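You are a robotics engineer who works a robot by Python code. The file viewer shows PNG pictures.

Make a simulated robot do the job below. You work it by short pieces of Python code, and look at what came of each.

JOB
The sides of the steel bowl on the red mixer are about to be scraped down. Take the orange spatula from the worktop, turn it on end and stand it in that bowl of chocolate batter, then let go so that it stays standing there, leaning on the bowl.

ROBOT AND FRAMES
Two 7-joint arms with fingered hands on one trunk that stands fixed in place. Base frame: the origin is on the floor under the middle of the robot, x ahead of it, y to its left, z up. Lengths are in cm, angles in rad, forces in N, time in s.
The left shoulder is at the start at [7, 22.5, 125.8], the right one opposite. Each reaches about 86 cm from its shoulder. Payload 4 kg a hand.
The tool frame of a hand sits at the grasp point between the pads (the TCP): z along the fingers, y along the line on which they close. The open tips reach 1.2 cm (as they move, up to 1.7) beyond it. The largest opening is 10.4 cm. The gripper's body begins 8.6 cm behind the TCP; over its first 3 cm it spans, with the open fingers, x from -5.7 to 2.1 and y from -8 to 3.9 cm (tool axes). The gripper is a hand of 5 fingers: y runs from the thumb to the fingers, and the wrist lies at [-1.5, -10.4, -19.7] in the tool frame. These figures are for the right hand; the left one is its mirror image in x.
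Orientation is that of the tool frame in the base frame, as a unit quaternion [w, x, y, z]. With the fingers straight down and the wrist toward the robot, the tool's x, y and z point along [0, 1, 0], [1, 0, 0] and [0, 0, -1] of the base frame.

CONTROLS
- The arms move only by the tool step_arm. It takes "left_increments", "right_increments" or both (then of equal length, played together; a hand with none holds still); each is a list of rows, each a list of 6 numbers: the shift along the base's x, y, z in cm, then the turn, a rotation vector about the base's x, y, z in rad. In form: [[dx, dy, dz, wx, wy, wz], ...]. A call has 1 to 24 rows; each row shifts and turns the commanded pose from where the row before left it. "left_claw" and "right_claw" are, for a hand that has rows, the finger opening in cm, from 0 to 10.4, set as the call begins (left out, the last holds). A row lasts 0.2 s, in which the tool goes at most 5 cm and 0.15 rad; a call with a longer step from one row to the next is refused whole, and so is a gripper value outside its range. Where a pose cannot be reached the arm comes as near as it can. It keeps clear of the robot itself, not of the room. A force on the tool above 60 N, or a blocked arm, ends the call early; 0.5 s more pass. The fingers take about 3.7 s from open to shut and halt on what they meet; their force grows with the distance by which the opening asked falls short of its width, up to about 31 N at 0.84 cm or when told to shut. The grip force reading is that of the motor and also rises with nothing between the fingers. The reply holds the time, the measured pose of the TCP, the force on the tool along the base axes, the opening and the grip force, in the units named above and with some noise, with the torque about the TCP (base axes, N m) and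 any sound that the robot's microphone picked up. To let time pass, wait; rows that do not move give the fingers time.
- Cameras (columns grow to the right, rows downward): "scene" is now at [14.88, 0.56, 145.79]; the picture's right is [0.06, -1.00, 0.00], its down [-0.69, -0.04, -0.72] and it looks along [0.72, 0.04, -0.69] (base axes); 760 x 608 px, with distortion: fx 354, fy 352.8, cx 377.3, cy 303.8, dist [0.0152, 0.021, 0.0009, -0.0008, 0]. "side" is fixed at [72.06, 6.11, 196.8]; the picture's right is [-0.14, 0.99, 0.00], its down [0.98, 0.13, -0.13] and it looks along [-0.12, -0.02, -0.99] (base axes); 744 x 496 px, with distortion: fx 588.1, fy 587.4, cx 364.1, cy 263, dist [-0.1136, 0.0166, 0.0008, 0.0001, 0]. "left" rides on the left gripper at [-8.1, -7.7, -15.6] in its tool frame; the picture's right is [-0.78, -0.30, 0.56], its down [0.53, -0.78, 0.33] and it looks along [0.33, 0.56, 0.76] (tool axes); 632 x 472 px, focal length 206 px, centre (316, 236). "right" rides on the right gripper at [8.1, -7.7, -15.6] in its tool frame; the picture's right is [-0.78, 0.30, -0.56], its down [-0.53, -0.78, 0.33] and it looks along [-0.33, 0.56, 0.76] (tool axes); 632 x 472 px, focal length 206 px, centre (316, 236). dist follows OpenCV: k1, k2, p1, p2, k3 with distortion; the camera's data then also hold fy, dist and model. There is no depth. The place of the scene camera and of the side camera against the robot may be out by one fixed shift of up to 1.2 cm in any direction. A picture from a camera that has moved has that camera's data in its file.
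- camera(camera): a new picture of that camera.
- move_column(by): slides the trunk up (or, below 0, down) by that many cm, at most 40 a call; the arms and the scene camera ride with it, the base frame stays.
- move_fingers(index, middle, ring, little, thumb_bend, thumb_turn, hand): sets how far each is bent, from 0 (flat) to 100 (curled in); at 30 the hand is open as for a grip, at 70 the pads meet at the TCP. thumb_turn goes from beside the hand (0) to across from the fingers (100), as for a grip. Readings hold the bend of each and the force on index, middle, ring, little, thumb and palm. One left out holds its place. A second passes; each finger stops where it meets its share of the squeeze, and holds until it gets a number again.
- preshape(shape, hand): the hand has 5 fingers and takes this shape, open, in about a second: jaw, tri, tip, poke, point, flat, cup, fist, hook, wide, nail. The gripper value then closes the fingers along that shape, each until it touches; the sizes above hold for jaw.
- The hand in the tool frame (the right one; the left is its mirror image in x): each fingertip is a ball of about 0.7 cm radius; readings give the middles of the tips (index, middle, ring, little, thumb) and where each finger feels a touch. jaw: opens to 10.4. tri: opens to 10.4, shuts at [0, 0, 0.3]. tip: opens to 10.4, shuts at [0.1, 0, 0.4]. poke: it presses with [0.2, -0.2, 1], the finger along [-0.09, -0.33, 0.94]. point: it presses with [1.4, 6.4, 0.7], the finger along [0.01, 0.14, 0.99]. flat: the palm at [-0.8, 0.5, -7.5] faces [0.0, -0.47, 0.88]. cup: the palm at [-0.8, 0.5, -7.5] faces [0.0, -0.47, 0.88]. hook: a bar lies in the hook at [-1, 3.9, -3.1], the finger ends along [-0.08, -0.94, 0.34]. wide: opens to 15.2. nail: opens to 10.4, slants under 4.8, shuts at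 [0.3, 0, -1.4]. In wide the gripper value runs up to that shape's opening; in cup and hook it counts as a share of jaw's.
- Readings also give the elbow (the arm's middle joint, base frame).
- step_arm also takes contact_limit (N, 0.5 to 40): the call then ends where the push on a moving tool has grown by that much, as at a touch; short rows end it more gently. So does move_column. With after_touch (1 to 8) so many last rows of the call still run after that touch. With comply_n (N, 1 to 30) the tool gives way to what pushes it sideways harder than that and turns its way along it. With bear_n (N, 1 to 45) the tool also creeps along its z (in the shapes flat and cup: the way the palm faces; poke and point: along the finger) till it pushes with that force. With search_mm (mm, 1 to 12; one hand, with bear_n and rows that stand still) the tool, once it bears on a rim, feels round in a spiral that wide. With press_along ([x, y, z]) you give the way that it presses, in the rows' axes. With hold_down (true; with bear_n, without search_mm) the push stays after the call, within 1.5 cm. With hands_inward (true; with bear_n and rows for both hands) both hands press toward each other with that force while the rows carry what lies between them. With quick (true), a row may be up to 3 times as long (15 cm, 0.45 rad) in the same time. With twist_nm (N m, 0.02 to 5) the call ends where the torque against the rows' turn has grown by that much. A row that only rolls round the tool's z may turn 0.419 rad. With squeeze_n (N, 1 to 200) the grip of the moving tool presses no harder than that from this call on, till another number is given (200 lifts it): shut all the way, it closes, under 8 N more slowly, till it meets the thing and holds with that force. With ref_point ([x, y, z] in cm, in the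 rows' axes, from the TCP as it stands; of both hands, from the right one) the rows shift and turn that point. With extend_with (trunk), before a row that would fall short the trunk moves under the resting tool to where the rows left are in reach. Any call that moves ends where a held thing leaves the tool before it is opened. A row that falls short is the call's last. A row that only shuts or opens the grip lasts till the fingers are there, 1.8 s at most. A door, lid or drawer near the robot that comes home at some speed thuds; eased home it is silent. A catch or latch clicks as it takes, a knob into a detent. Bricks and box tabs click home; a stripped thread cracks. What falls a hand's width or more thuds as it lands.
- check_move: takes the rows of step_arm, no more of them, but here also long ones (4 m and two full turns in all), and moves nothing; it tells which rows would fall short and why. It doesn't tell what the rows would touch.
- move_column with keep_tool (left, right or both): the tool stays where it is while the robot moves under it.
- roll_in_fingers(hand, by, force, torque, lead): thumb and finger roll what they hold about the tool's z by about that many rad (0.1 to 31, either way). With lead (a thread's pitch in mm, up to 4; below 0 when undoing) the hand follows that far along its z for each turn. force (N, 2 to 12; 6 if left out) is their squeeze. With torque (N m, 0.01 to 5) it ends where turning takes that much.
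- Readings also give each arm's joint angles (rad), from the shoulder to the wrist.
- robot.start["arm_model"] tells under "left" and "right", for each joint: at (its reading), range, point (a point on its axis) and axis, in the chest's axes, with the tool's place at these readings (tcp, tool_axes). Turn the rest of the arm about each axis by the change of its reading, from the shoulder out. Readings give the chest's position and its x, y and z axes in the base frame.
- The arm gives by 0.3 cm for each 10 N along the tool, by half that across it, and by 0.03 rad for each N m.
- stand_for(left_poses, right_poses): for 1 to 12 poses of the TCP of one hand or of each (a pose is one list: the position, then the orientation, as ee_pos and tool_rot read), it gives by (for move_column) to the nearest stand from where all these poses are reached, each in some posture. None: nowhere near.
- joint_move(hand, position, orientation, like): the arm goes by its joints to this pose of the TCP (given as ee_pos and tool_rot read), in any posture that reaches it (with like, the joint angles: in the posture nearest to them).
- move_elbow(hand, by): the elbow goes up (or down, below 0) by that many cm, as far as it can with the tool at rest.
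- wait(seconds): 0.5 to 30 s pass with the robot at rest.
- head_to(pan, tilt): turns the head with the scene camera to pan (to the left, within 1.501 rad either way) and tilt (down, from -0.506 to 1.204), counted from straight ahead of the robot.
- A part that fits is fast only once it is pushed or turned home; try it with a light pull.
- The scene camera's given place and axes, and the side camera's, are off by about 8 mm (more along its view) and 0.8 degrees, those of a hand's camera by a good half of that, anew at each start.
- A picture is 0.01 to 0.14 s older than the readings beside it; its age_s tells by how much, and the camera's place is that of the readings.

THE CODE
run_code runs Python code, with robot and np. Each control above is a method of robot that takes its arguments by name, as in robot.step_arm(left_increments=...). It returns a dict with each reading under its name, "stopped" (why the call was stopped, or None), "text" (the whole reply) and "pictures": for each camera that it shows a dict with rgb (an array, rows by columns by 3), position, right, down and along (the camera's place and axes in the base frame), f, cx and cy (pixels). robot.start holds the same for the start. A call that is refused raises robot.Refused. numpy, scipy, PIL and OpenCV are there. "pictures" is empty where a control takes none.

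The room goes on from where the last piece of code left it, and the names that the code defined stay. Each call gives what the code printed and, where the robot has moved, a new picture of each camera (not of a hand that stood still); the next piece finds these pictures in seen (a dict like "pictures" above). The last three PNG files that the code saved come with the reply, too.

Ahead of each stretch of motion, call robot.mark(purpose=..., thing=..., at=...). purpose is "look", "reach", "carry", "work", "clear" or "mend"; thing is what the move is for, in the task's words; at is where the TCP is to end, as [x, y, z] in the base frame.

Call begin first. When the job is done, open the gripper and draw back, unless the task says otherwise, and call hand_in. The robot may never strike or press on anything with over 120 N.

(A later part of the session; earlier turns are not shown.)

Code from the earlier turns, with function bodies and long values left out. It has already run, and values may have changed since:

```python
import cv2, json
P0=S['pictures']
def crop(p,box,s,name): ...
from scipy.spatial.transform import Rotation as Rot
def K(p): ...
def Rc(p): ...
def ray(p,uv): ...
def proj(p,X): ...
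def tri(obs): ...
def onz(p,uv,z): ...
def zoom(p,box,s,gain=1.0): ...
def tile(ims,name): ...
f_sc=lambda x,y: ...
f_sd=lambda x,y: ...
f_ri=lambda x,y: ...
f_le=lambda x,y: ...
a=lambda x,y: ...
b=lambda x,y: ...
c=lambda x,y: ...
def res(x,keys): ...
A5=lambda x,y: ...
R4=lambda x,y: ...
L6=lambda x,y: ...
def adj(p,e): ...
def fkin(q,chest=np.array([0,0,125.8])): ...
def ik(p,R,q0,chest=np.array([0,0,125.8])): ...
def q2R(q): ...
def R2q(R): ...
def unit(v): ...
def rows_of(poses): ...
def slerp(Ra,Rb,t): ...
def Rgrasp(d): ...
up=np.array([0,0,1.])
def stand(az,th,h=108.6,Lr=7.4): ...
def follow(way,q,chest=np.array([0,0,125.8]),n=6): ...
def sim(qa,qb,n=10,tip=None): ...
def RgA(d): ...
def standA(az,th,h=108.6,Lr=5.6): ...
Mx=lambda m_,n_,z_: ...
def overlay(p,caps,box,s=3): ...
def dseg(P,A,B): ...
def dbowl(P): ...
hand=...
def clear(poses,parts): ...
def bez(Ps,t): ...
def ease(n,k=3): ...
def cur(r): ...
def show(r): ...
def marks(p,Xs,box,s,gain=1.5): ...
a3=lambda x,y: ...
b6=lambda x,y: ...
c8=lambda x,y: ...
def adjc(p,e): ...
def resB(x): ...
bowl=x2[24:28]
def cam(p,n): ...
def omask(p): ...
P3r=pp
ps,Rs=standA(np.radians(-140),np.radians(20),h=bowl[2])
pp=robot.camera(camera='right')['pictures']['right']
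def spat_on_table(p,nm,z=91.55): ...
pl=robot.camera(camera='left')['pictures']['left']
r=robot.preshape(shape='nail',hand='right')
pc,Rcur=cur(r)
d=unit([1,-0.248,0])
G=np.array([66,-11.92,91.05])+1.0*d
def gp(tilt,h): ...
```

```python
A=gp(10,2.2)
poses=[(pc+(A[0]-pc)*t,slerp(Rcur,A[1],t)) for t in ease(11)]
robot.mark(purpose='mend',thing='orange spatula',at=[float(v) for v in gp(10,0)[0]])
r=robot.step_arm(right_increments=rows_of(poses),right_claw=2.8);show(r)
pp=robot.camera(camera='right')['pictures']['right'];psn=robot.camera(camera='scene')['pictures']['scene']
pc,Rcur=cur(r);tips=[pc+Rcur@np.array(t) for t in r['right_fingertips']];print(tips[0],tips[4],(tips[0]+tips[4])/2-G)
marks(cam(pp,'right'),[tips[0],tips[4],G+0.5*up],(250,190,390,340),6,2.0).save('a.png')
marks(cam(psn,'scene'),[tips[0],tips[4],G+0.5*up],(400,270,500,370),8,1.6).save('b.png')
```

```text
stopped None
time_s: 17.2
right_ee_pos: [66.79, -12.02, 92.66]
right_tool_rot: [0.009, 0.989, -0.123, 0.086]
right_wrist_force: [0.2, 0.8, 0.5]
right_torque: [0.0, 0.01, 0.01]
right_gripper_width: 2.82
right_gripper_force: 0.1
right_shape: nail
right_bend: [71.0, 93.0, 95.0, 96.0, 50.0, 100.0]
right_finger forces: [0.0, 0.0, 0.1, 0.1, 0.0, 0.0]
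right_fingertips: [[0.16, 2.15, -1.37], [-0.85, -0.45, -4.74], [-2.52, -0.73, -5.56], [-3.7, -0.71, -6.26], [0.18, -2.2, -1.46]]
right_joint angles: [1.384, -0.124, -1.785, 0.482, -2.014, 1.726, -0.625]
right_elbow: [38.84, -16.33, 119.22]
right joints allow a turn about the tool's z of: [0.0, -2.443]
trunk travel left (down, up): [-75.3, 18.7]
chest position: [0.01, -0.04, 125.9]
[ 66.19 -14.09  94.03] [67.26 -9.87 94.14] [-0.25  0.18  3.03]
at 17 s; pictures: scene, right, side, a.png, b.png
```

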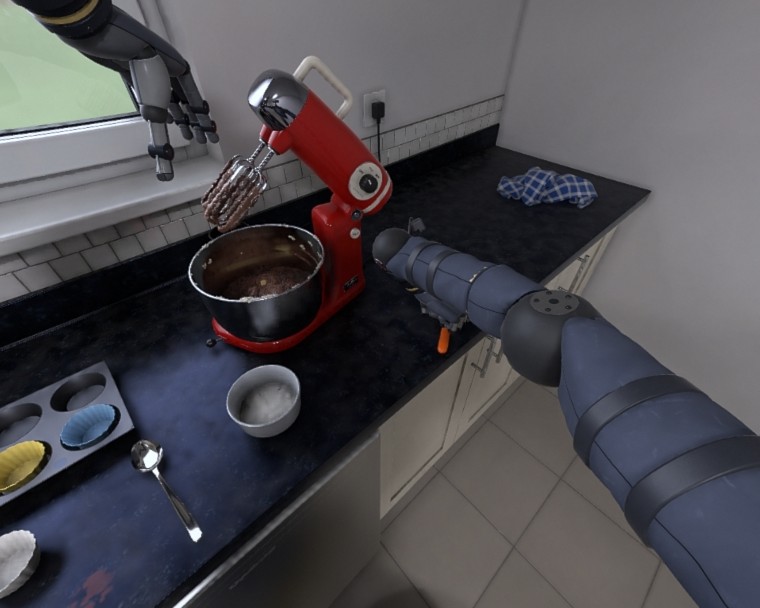

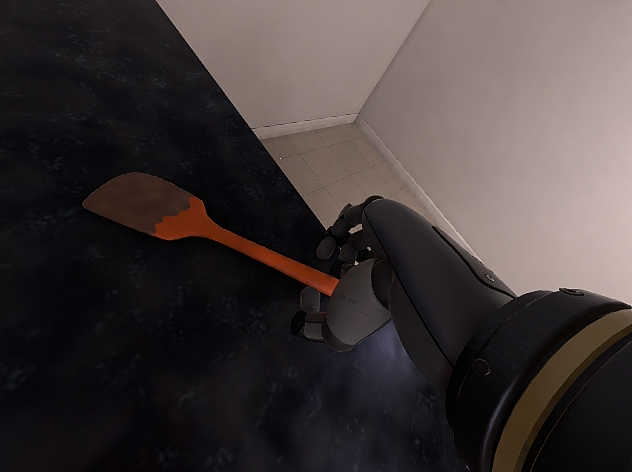

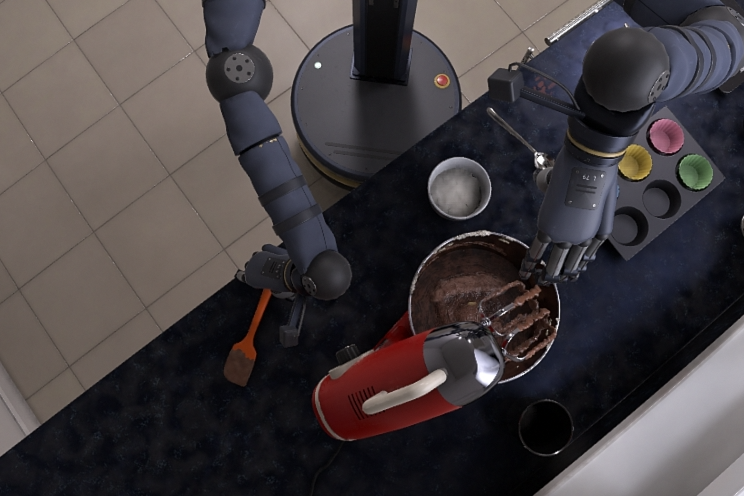

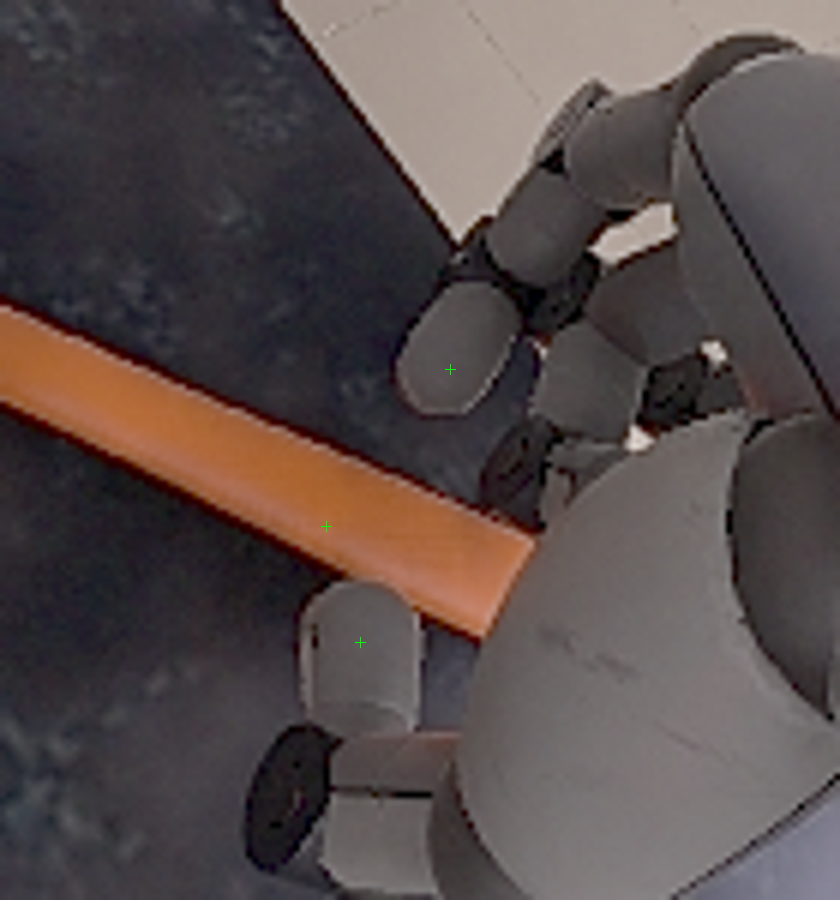

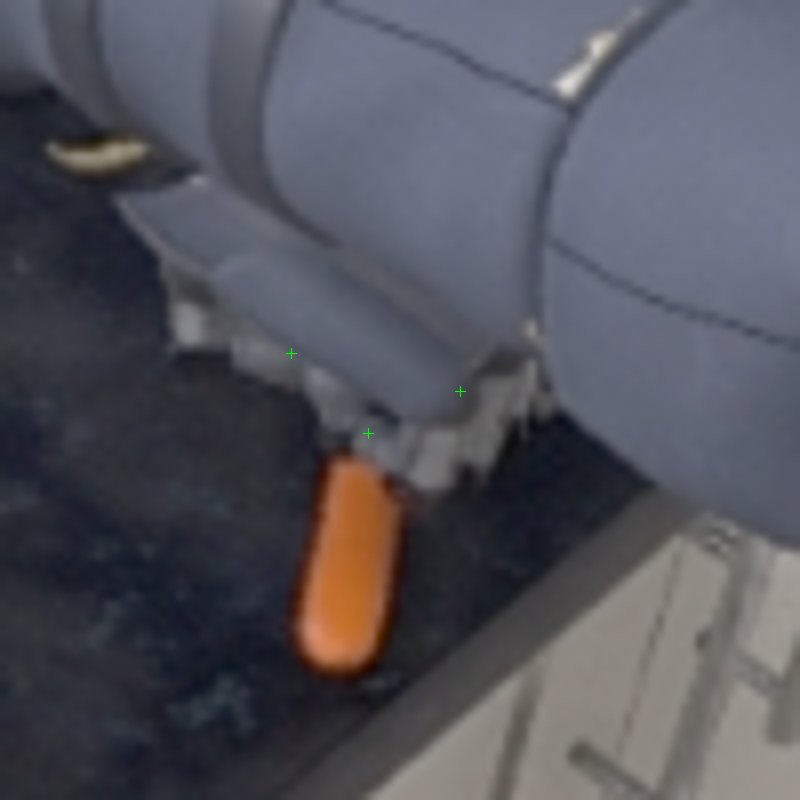

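```python
sh=Rcur[:,1]*0.22+0.15*d
dz=[0.8,0.6,0.3]+[0.15]*8
rows=[[float(sh[0]/2*(i<2)),float(sh[1]/2*(i<2)),-z_,0,0,0] for i,z_ in enumerate(dz)]
r=robot.step_arm(right_increments=rows,contact_limit=3.5);show(r)
pp=robot.camera(camera='right')['pictures']['right']
pc,Rcur=cur(r);tips=[pc+Rcur@np.array(t) for t in r['right_fingertips']];print(tips[0],tips[4],(tips[0]+tips[4])/2-G)
marks(cam(pp,'right'),[tips[0],tips[4],G+0.5*up],(250,190,390,340),6,2.0).save('a.png')
```

```text
stopped stopped in row 10 (right hand): the force on the tool changed by as much as was asked; the commanded pose now lies on the row's line, as far along as the tool got
time_s: 19.9
right_ee_pos: [66.82, -12.36, 90.34]
right_tool_rot: [0.008, 0.989, -0.123, 0.086]
right_wrist_force: [-0.8, 0.8, 1.1]
right_torque: [0.03, 0.0, 0.0]
right_gripper_width: 2.82
right_gripper_force: 0.0
right_shape: nail
right_bend: [71.0, 93.0, 95.0, 96.0, 50.0, 100.0]
right_finger forces: [0.1, 0.1, 0.1, 0.1, 0.6, 0.0]
right_fingertips: [[0.16, 2.15, -1.37], [-0.85, -0.45, -4.74], [-2.52, -0.73, -5.56], [-3.64, -0.81, -6.16], [0.18, -2.2, -1.46]]
right_touch: [-, -, -, -, [-0.28, -2.39, -0.68]]
right_joint angles: [1.34, -0.161, -1.801, 0.387, -2.025, 1.674, -0.653]
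right_elbow: [38.27, -15.38, 118.0]
right joints allow a turn about the tool's z of: [0.0, -2.443]
trunk travel left (down, up): [-75.4, 18.6]
chest position: [-0.01, -0.07, 125.9]
stopped in row 10 (right hand): the force on the tool changed by as much as was asked; the commanded pose now lies on the row's line, as far along as the tool got
[ 66.22 -14.43  91.71] [ 67.28 -10.22  91.82] [-0.22 -0.16  0.71]
at 20 s; pictures: scene, right, side, a.png
```

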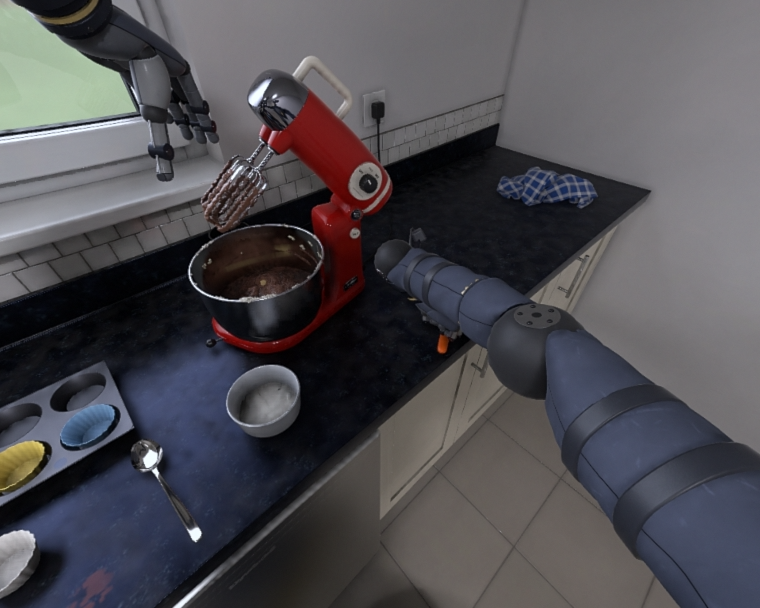

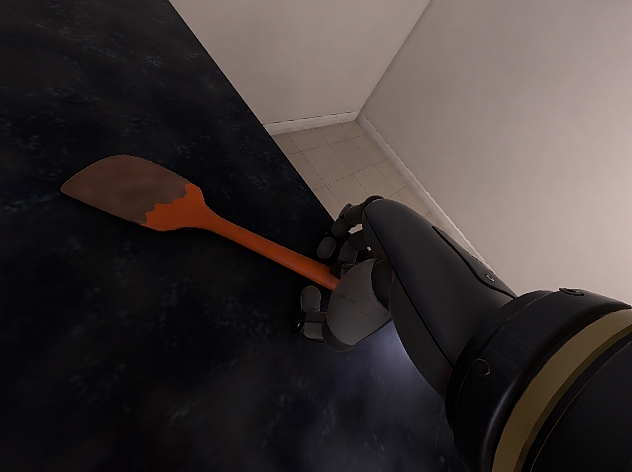

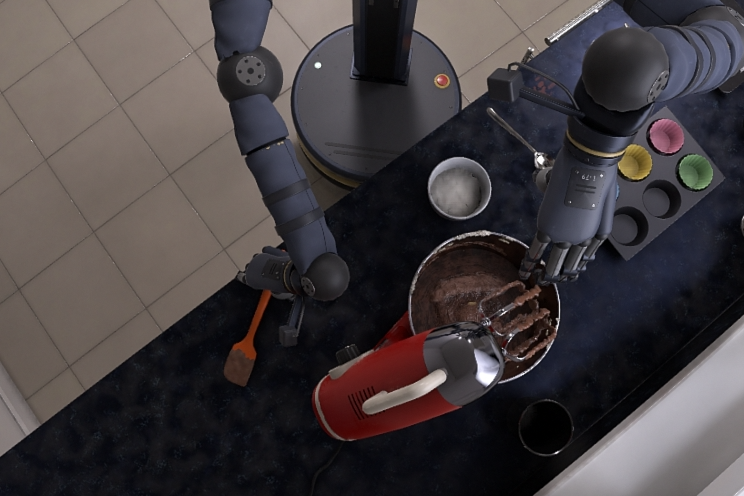

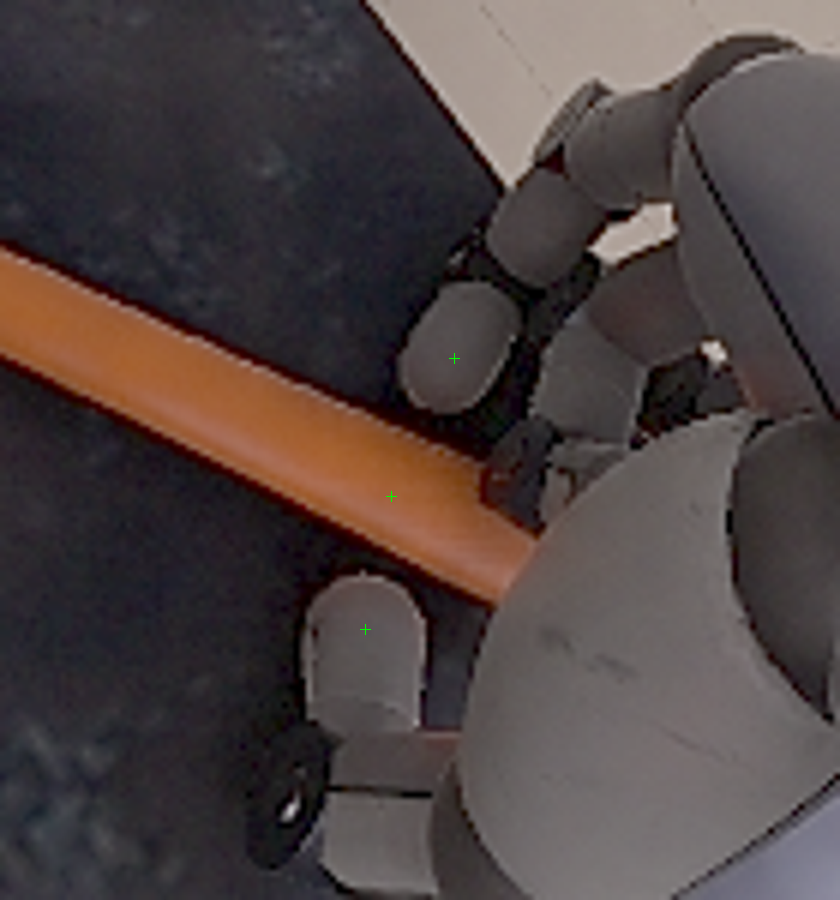

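```python
P4r=pp;r4=r
r=robot.step_arm(right_increments=[[0]*6]*3,right_claw=0,squeeze_n=7.5,bear_n=3);show(r)
pp=robot.camera(camera='right')['pictures']['right']
zoom(pp,(250,190,390,340),6,2.0).save('a.png')
```

```text
stopped None
time_s: 22.0
right_ee_pos: [66.77, -12.41, 90.43]
right_tool_rot: [0.009, 0.989, -0.122, 0.087]
right_wrist_force: [-0.3, 0.5, 4.0]
right_mean force: [-0.3, 0.0, 3.03]
right_torque: [-0.02, 0.04, 0.01]
right_gripper_width: 1.11
right_gripper_force: 7.8
right_shape: nail
right_bend: [74.0, 99.0, 100.0, 100.0, 50.0, 100.0]
right_finger forces: [8.8, 0.0, 0.0, 0.0, 8.0, 0.0]
right_fingertips: [[0.32, 1.21, -1.41], [-0.95, -0.39, -5.65], [-2.46, -0.61, -6.41], [-3.59, -0.54, -6.79], [0.34, -1.48, -1.61]]
right_touch: [[0.34, 0.84, -1.14], -, -, -, [0.2, -0.87, -1.41]]
right_joint angles: [1.337, -0.168, -1.801, 0.377, -2.025, 1.67, -0.658]
right_elbow: [38.27, -14.93, 117.95]
right joints allow a turn about the tool's z of: [0.0, -2.443]
trunk travel left (down, up): [-75.4, 18.6]
chest position: [-0.04, -0.05, 125.9]
at 22 s; pictures: scene, right, side, a.png
```

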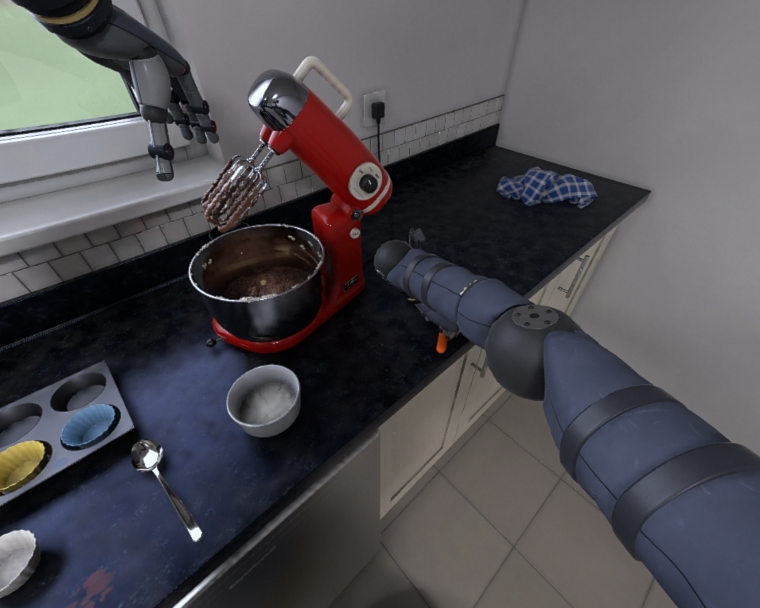

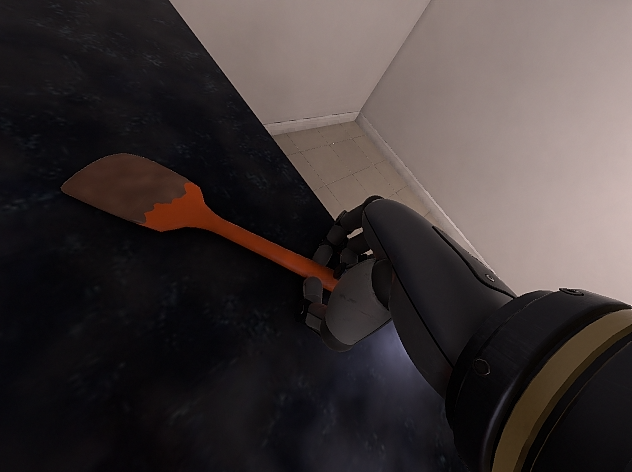

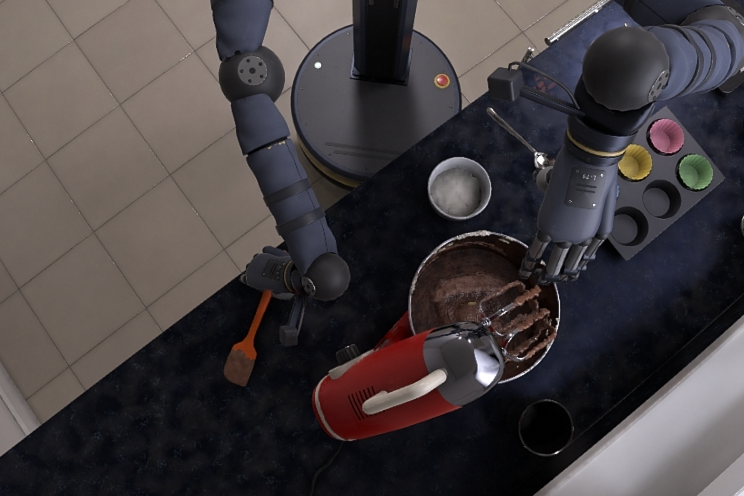

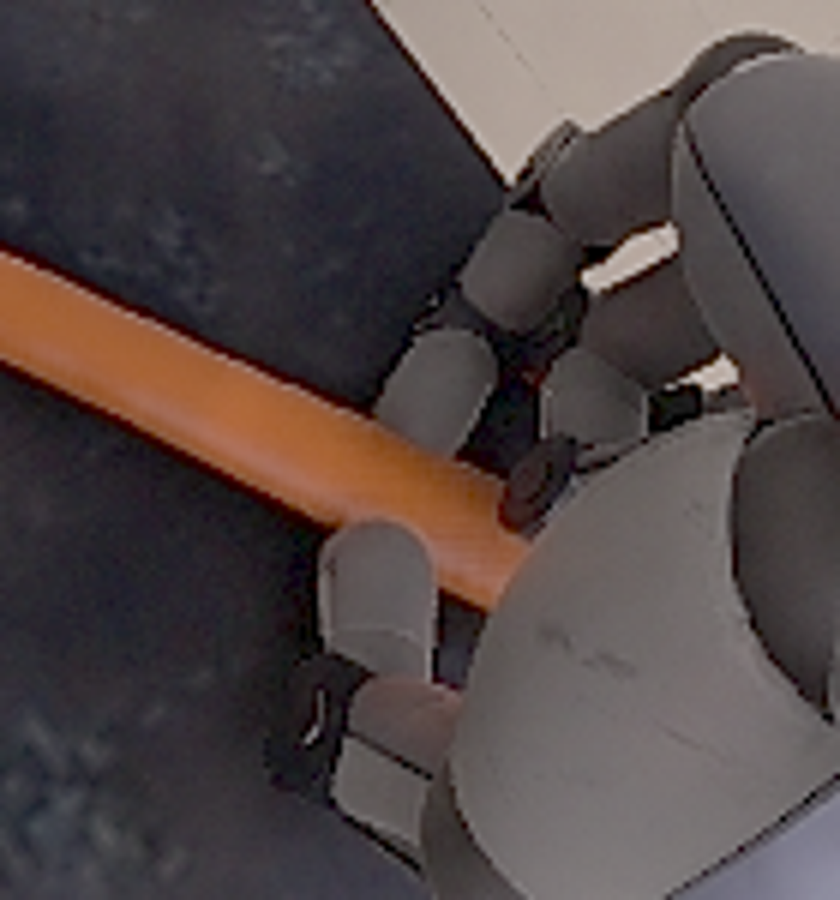

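```python
P5r=pp;r5=r
robot.mark(purpose='carry',thing='orange spatula',at=[float(v) for v in ps])
r=robot.step_arm(right_increments=[[0,0,z_,0,0,0] for z_ in(0,0.3,0.5,0.7,0.7,0.4)],squeeze_n=13);show(r)
pp=robot.camera(camera='right')['pictures']['right']
tile([zoom(P5r,(20,80,380,360),2,1.5),zoom(pp,(20,80,380,360),2,1.5)],'a.png')
zoom(pp,(250,190,390,340),6,2.0).save('b.png')
```

```text
stopped None
time_s: 23.7
right_ee_pos: [66.8, -12.32, 92.73]
right_tool_rot: [0.008, 0.989, -0.123, 0.085]
right_wrist_force: [0.4, 0.4, -0.6]
right_torque: [0.03, 0.02, 0.01]
right_gripper_width: 0.85
right_gripper_force: 5.7
right_shape: nail
right_bend: [74.0, 100.0, 100.0, 100.0, 50.0, 100.0]
right_finger forces: [7.2, 0.0, 0.1, 0.1, 7.7, 0.1]
right_fingertips: [[0.4, 1.04, -1.25], [-0.88, -0.18, -5.93], [-2.55, -0.48, -6.51], [-3.73, -0.49, -7.03], [0.27, -1.36, -1.49]]
right_touch: [[0.21, 0.59, -1.0], -, -, -, [0.31, -0.88, -1.08]]
right_joint angles: [1.389, -0.11, -1.787, 0.504, -2.009, 1.731, -0.62]
right_elbow: [38.9, -16.86, 119.78]
right joints allow a turn about the tool's z of: [0.0, -2.443]
trunk travel left (down, up): [-75.4, 18.6]
chest position: [0.01, -0.04, 125.9]
at 24 s; pictures: scene, right, side, a.png, b.png
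```

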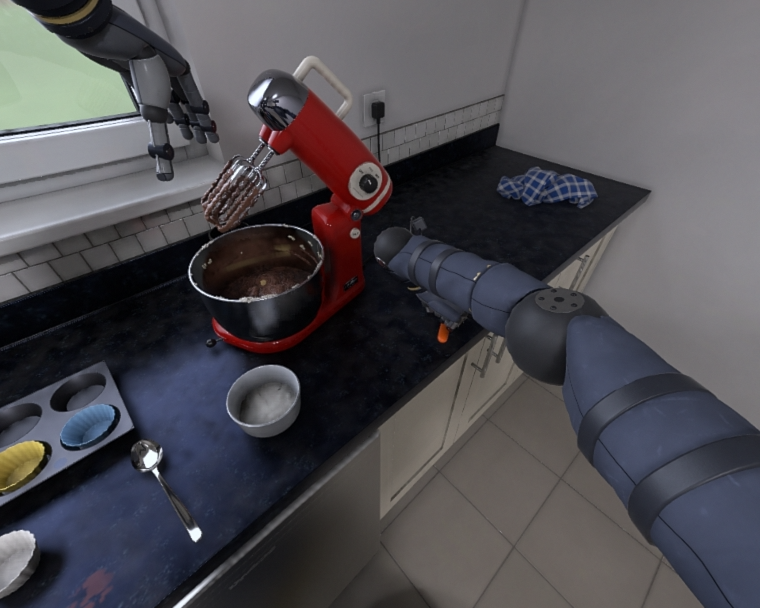

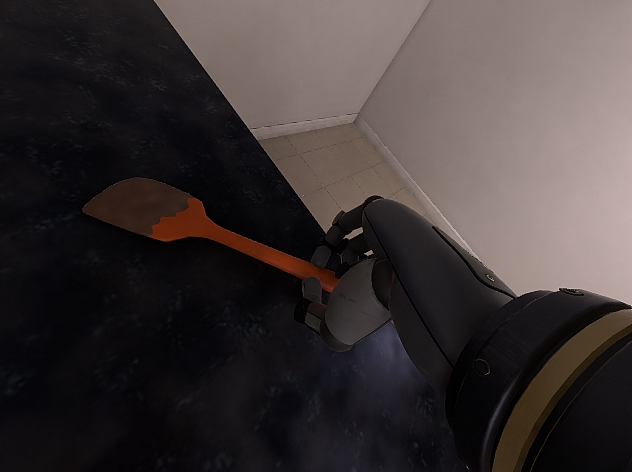

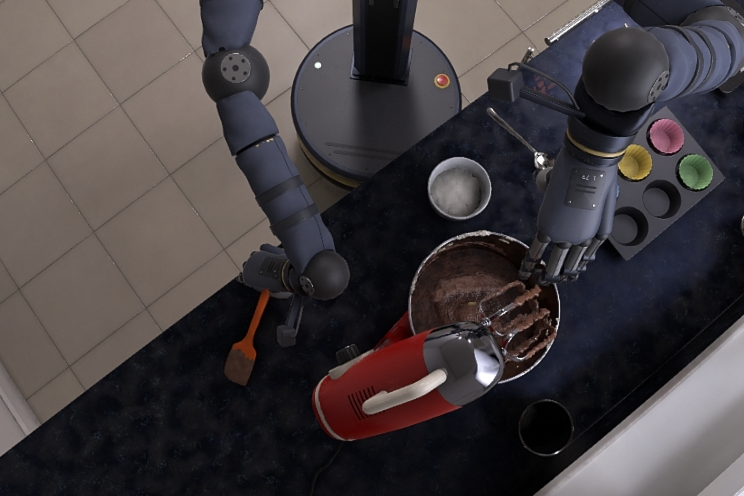

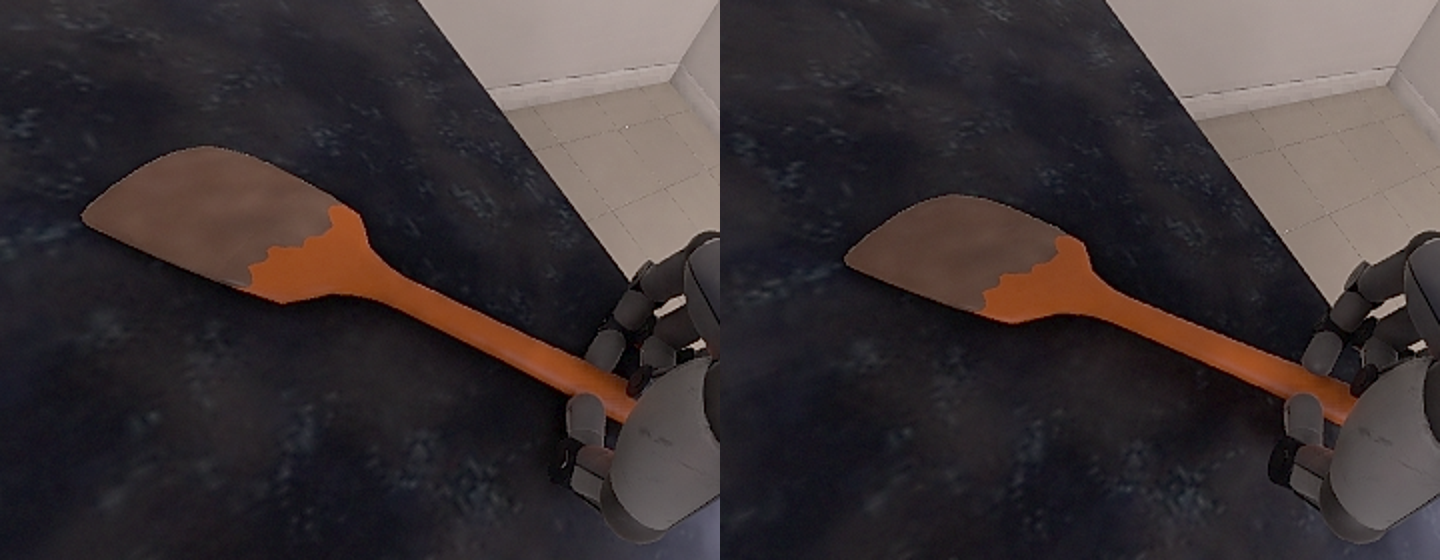

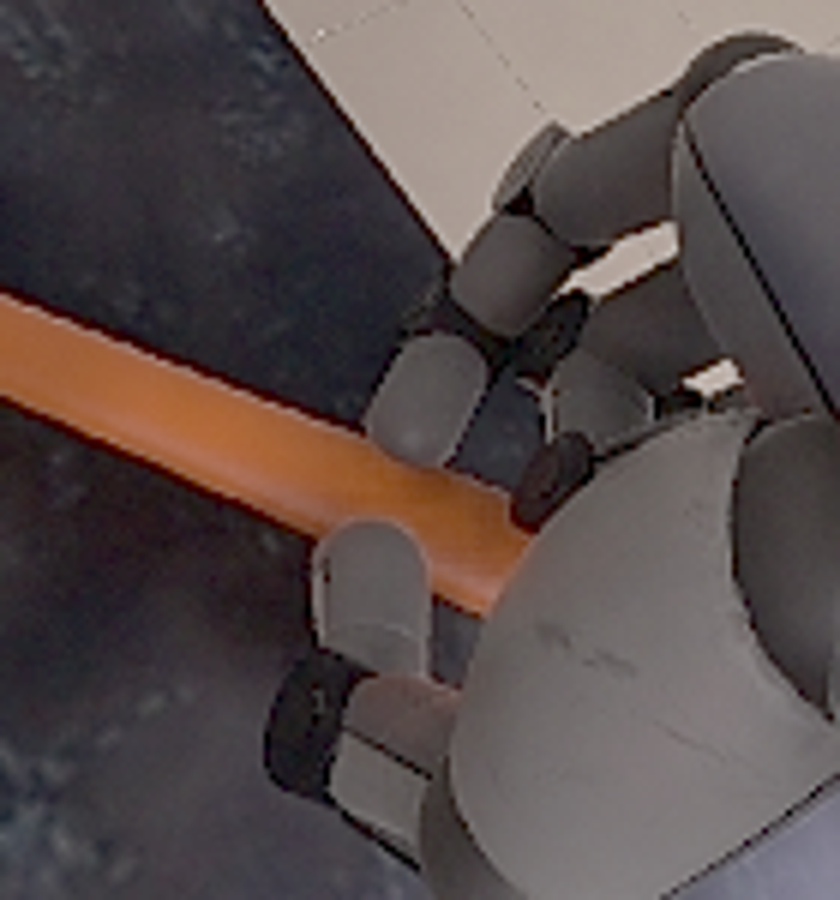

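```python
pc,Rcur=cur(r)
# edge from the hand camera (looks over the edge, so it sees the top edge)
g=cv2.GaussianBlur(pp['rgb'].mean(2),(3,3),0);cc=cam(pp,'right');Eg=[]
for v in range(60,215,8):
    row=g[v];u0=int(155+v*0.78)
    seg=row[u0-14:u0+14];k=np.argmax(np.diff(seg));Eg.append(onz(cc,(u0-14+k+1,v+.5),91.05))
Eg=np.array(Eg);k1=np.polyfit(Eg[:,0]-66,Eg[:,1],1);print('hand',k1,Eg[[0,-1]],np.std(np.polyval(k1,Eg[:,0]-66)-Eg[:,1]))
g=P0['side']['rgb'].mean(2);cc=cam(P0['side'],'side');Eg=[]
for u in range(120,270,8):
    v0=int(455-u*0.748);seg=g[v0-8:v0+8,u];k=np.argmin(np.diff(seg));Eg.append(onz(cc,(u+.5,v0-8+k+1),91.05))
Eg=np.array(Eg);k2=np.polyfit(Eg[:,0]-66,Eg[:,1],1);print('side',k2,np.std(np.polyval(k2,Eg[:,0]-66)-Eg[:,1]))
ke=(k1+k2)/2;ein=unit([-ke[0],1,0]);e0=np.array([66,ke[1],91.05]);print('inward',ein)
corner=onz(cam(pp,'right'),(82,210),91.15);print('corner',corner,onz(cam(seen['side'],'side'),(245,385.5),91.15))
pin=pc+Rcur@np.array([0.3,-0.15,-0.9]);print('pinch',pin,(pin-e0)@ein)
piv=np.r_[(pin+17*d)[:2],91.05]
for ang in(18,22,26,30):
    Rz=Rot.from_rotvec([0,0,np.radians(ang)]).as_matrix();q_=piv+Rz@(pin-piv);d_=Rz@d
    print(ang,q_,'inside',(q_-e0)@ein,'angle to edge',np.degrees(np.arcsin(d_@ein)))
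```

```text
hand [ -0.99 -19.42] [[ 84.58 -37.87  91.05]
 [ 66.97 -20.35  91.05]] 0.05081004844729352
side [ -1.01 -19.36] 0.038080623414884544
inward [0.71 0.71 0.  ]
corner [ 84.4  -13.98  91.15] [ 84.28 -13.97  91.15]
pinch [ 66.97 -12.21  93.67] 5.759498502629167
18 [ 66.52 -17.51  93.67] inside 1.6919089302379968 angle to edge 49.11426039457589
22 [ 66.64 -18.69  93.67] inside 0.947008573129106 angle to edge 53.11426039457589
26 [ 66.85 -19.86  93.67] inside 0.2683523064829391 angle to edge 57.114260394575886
30 [ 67.14 -21.01  93.67] inside -0.34075352458771335 angle to edge 61.114260394575886
at 24 s; pictures: none, as the robot has not moved
```

```python
ts=ease(15);dzs=np.r_[0,np.cumsum([0.3,0.4,0.4,0.3,0.1]+[0]*6+[0.1,0.15,0.15,0.1])]
poses=[]
for t,z_ in zip(ts,dzs):
    Rz=Rot.from_rotvec([0,0,np.radians(26)*t]).as_matrix();poses.append((piv+Rz@(pc-piv)-z_*up,Rz@Rcur))
robot.mark(purpose='mend',thing='orange spatula',at=[float(v) for v in poses[-1][0]])
r=robot.step_arm(right_increments=rows_of(poses));show(r)
pp=robot.camera(camera='right')['pictures']['right']
zoom(pp,(250,190,390,340),6,2.0).save('b.png')
```

```text
stopped None
time_s: 27.1
right_ee_pos: [66.66, -20.09, 90.79]
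right_tool_rot: [-0.011, 0.991, 0.103, 0.086]
right_wrist_force: [0.0, -0.3, -0.5]
right_torque: [-0.01, -0.03, 0.0]
right_gripper_width: 0.84
right_gripper_force: 6.1
right_shape: nail
right_bend: [74.0, 100.0, 100.0, 100.0, 50.0, 100.0]
right_finger forces: [7.2, 0.1, 0.0, 0.1, 6.6, 0.0]
right_fingertips: [[0.25, 1.05, -1.26], [-0.88, -0.18, -5.93], [-2.55, -0.48, -6.51], [-3.73, -0.49, -7.03], [0.27, -1.36, -1.49]]
right_touch: [[-0.02, 0.59, -0.89], -, -, -, [0.23, -0.91, -1.09]]
right_joint angles: [1.424, 0.318, -1.845, 1.122, -2.166, 1.52, -0.773]
right_elbow: [38.67, -30.73, 120.55]
right joints allow a turn about the tool's z of: [0.873, -2.269]
trunk travel left (down, up): [-75.4, 18.6]
chest position: [0.01, -0.08, 125.87]
at 27 s; pictures: scene, right, side, b.png
```

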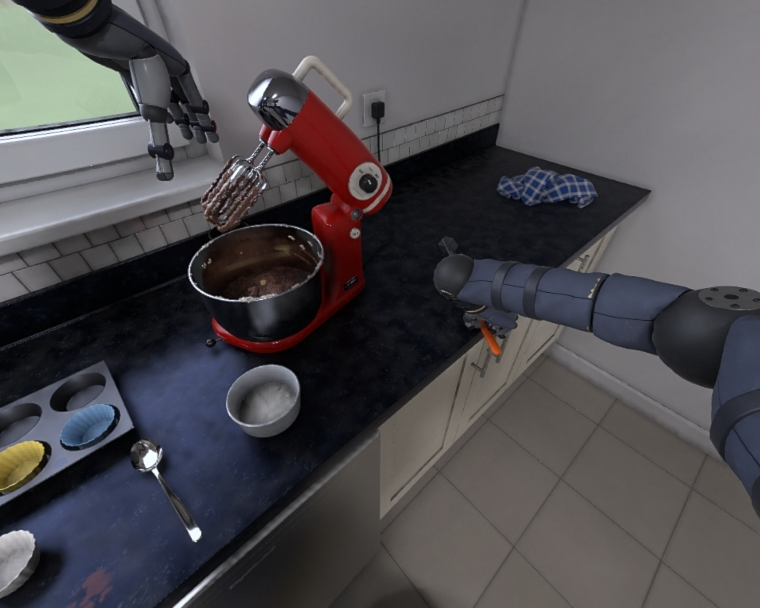

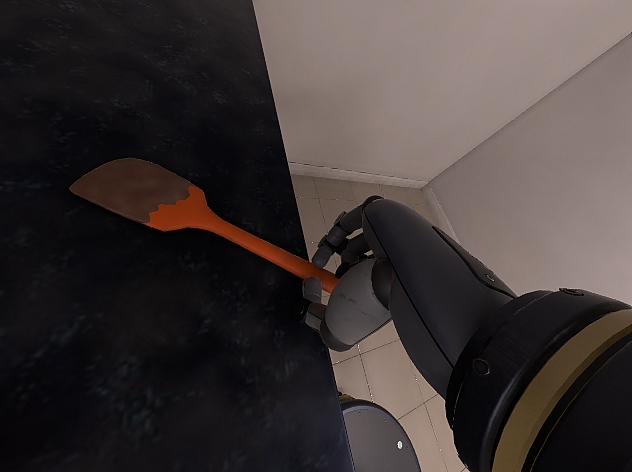

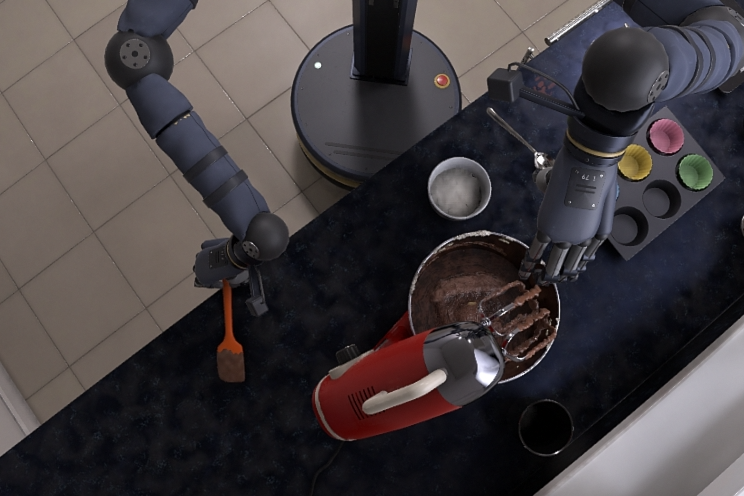

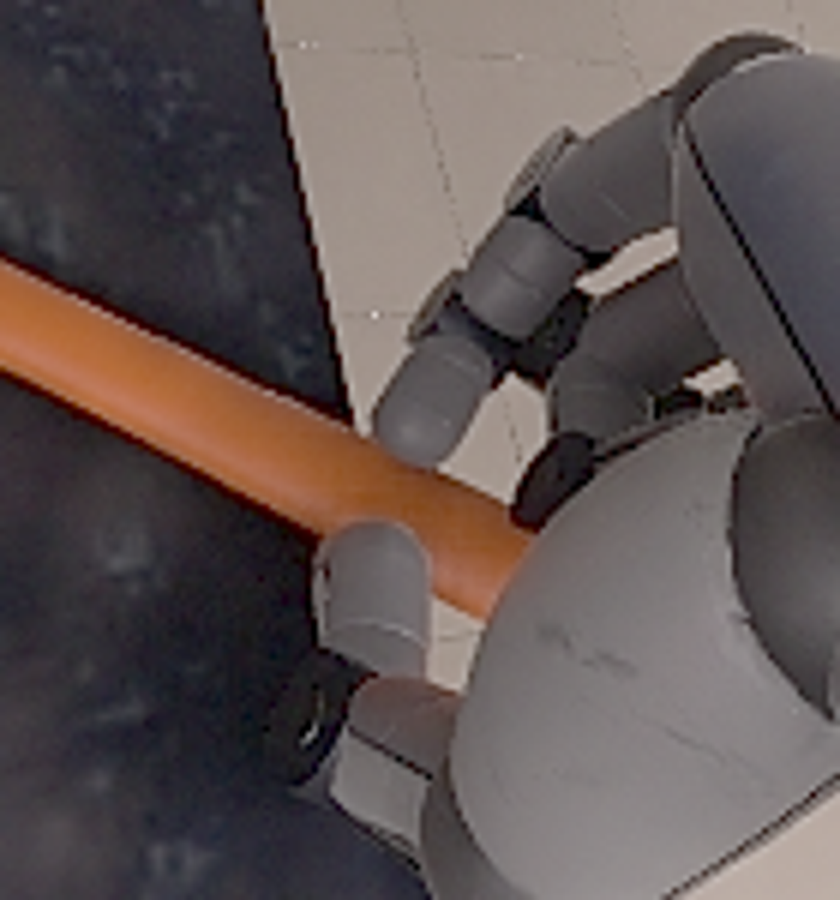

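```python
pc,Rcur=cur(r)
d=unit([np.cos(np.radians(11)),np.sin(np.radians(11)),0])
tgt=np.r_[(pc-3.0*d)[:2],94.0]
poses=[(bez([pc,pc+2.8*up,tgt],t),slerp(Rcur,RgA(d),t)) for t in ease(6,2)]
robot.mark(purpose='mend',thing='orange spatula',at=[float(tgt[0]),float(tgt[1]),91.6])
r=robot.step_arm(right_increments=[[0]*6]+rows_of(poses),right_claw=3.2);show(r)
if r['stopped'] is None:
    r=robot.preshape(shape='jaw',hand='right');show(r)
```

```text
stopped None
time_s: 29.8
right_ee_pos: [63.6, -20.66, 93.77]
right_tool_rot: [0.0, 0.995, 0.096, 0.004]
right_wrist_force: [0.5, -0.1, -0.1]
right_torque: [-0.01, -0.01, 0.02]
right_gripper_width: 3.18
right_gripper_force: 0.0
right_shape: nail
right_bend: [70.0, 93.0, 95.0, 96.0, 50.0, 100.0]
right_finger forces: [0.0, 0.0, 0.0, 0.1, 0.1, 0.1]
right_fingertips: [[0.16, 2.31, -1.4], [-0.92, -0.44, -4.66], [-2.46, -0.68, -5.48], [-3.5, -0.68, -6.25], [0.23, -2.47, -1.47]]
right_joint angles: [1.48, 0.332, -1.824, 1.161, -2.044, 1.682, -0.878]
right_elbow: [39.09, -31.22, 122.45]
right joints allow a turn about the tool's z of: [0.873, -1.745]
trunk travel left (down, up): [-75.4, 18.6]
chest position: [0.01, -0.07, 125.87]
stopped None
time_s: 30.7
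right_ee_pos: [63.73, -20.7, 93.77]
right_tool_rot: [-0.001, 0.995, 0.096, 0.003]
right_wrist_force: [0.3, -0.1, 0.3]
right_torque: [0.02, 0.01, 0.02]
right_gripper_width: 9.08
right_gripper_force: 0.0
right_shape: jaw
right_bend: [33.0, 35.0, 37.0, 42.0, 37.0, 98.0]
right_finger forces: [0.0, 0.1, 0.1, 0.1, 0.0, 0.0]
right_fingertips: [[0.57, 5.57, 0.37], [-1.05, 5.19, 0.35], [-2.7, 5.17, 0.19], [-4.27, 4.73, -1.37], [0.1, -5.86, 0.16]]
right_joint angles: [1.48, 0.332, -1.824, 1.159, -2.044, 1.682, -0.88]
right_elbow: [39.09, -31.22, 122.45]
trunk travel left (down, up): [-75.4, 18.6]
chest position: [0.0, -0.08, 125.87]
at 31 s; pictures: scene, right, side
```

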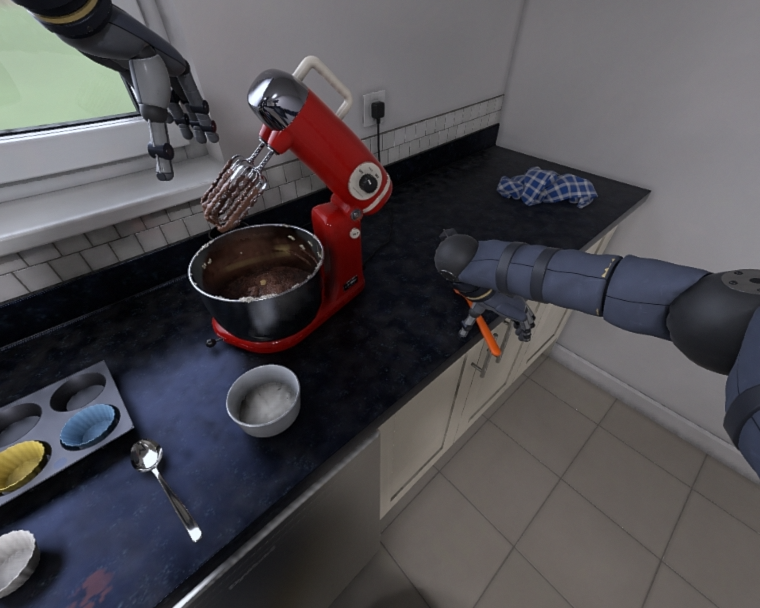

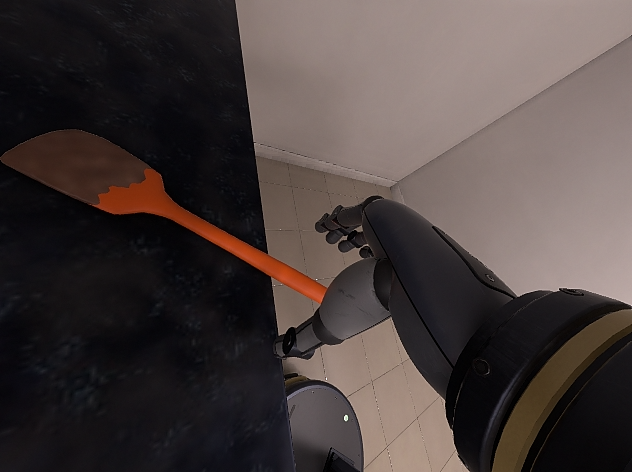

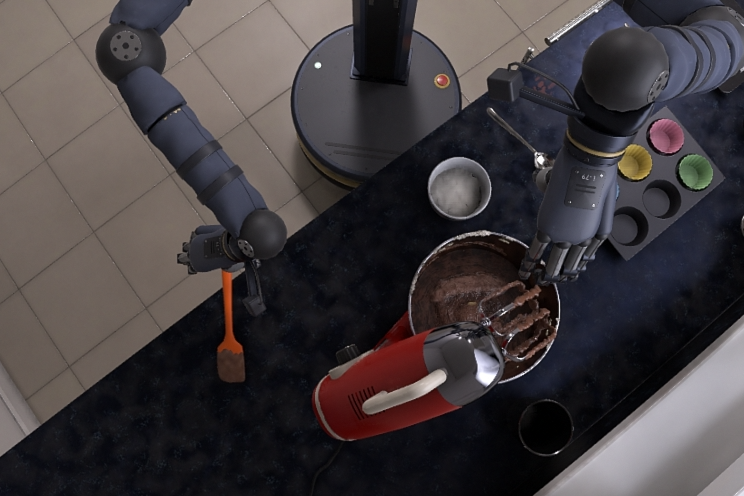

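```python
pc,Rcur=cur(r)
pl=robot.camera(camera='left')['pictures']['left']
for nm,p in(('right',seen['right']),('scene',seen['scene']),('side',seen['side']),('left',pl)):
    cc=cam(p,nm);vv,uu=np.nonzero(omask(p))
    Q=np.array([onz(cc,(u+.5,v+.5),91.55) for u,v in zip(uu,vv)]);T=(Q-pc)@Rcur
    T=T[(abs(T[:,1])<4)&(T[:,0]>-7)&(T[:,0]<22)]
    if len(T)==0: continue
    print(nm,'xmin %.2f'%T[:,0].min(),[(x_,float(round(T[abs(T[:,0]-x_)<1,1].mean(),2)),float(round(np.ptp(T[abs(T[:,0]-x_)<1,1]),2))) for x_ in(-3,-1,1,3,5,8,11) if (abs(T[:,0]-x_)<1).sum()>3])
for y_ in(-1.6,-2.3,-2.8): print(y_,(pc+Rcur@np.array([0,y_,0])-e0)@ein)
```

```text
right xmin -3.55 [(-3, -0.1, 1.92), (-1, -0.16, 1.91), (1, -0.16, 1.9), (3, -0.17, 1.72), (5, -0.15, 1.59), (8, -0.19, 1.38), (11, -0.27, 1.27)]
scene xmin -4.77 [(-3, -0.22, 1.95), (-1, -0.2, 1.9), (1, -0.24, 1.83), (3, -0.22, 1.55), (5, -0.21, 1.47), (11, -0.56, 0.45)]
side xmin 0.70 [(1, -0.15, 1.68), (3, -0.27, 1.68), (5, -0.31, 1.35), (8, -0.33, 1.14), (11, -0.34, 1.05)]
left xmin -2.19 [(-1, -0.18, 1.94), (1, 0.01, 1.99), (3, -0.07, 1.7), (5, -0.0, 1.53), (8, -0.08, 1.39), (11, -0.12, 1.04)]
-1.6 -1.6387249120349066
-2.3 -1.2479469178058784
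-2.8 -0.9688197790708598
at 33 s; pictures: none, as the robot has not moved
```

```python
sh=Rcur@np.array([-0.2,-0.12,0])
dz=[0.1]*12+[0.15,0.2,0.25,0.25,0.15]
rows=[[float(sh[0]/8*(i<8)),float(sh[1]/8*(i<8)),-z_,0,0,0] for i,z_ in enumerate(dz)]
robot.mark(purpose='reach',thing='orange spatula',at=[float(pc[0]+sh[0]),float(pc[1]+sh[1]),91.6])
r=robot.step_arm(right_increments=rows,right_claw=3.0,contact_limit=4);show(r)
pp=robot.camera(camera='right')['pictures']['right'];psn=robot.camera(camera='scene')['pictures']['scene']
pc,Rcur=cur(r);tips=[pc+Rcur@np.array(t) for t in r['right_fingertips']]
marks(cam(pp,'right'),tips+[pc],(250,190,390,340),6,1.6).save('a.png')
marks(cam(psn,'scene'),tips+[pc],(440,280,540,380),8,1.6).save('b.png')
```

```text
stopped None
time_s: 36.5
right_ee_pos: [63.55, -20.45, 91.79]
right_tool_rot: [0.0, 0.995, 0.096, 0.003]
right_wrist_force: [-0.2, -0.5, 0.3]
right_torque: [-0.01, 0.0, 0.03]
right_gripper_width: 2.95
right_gripper_force: 0.1
right_shape: jaw
right_bend: [59.0, 58.0, 58.0, 59.0, 59.0, 100.0]
right_finger forces: [0.0, 0.1, 0.1, 0.1, 0.0, 0.0]
right_fingertips: [[0.56, 2.24, 0.4], [-1.09, 2.23, 0.4], [-2.68, 2.35, 0.0], [-4.28, 2.48, -1.19], [-0.03, -2.29, 0.28]]
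right_joint angles: [1.447, 0.316, -1.836, 1.134, -2.058, 1.655, -0.867]
right_elbow: [38.91, -30.82, 121.15]
right joints allow a turn about the tool's z of: [0.698, -1.745]
trunk travel left (down, up): [-75.4, 18.6]
chest position: [0.01, -0.07, 125.87]
at 36 s; pictures: scene, right, side, a.png, b.png
```

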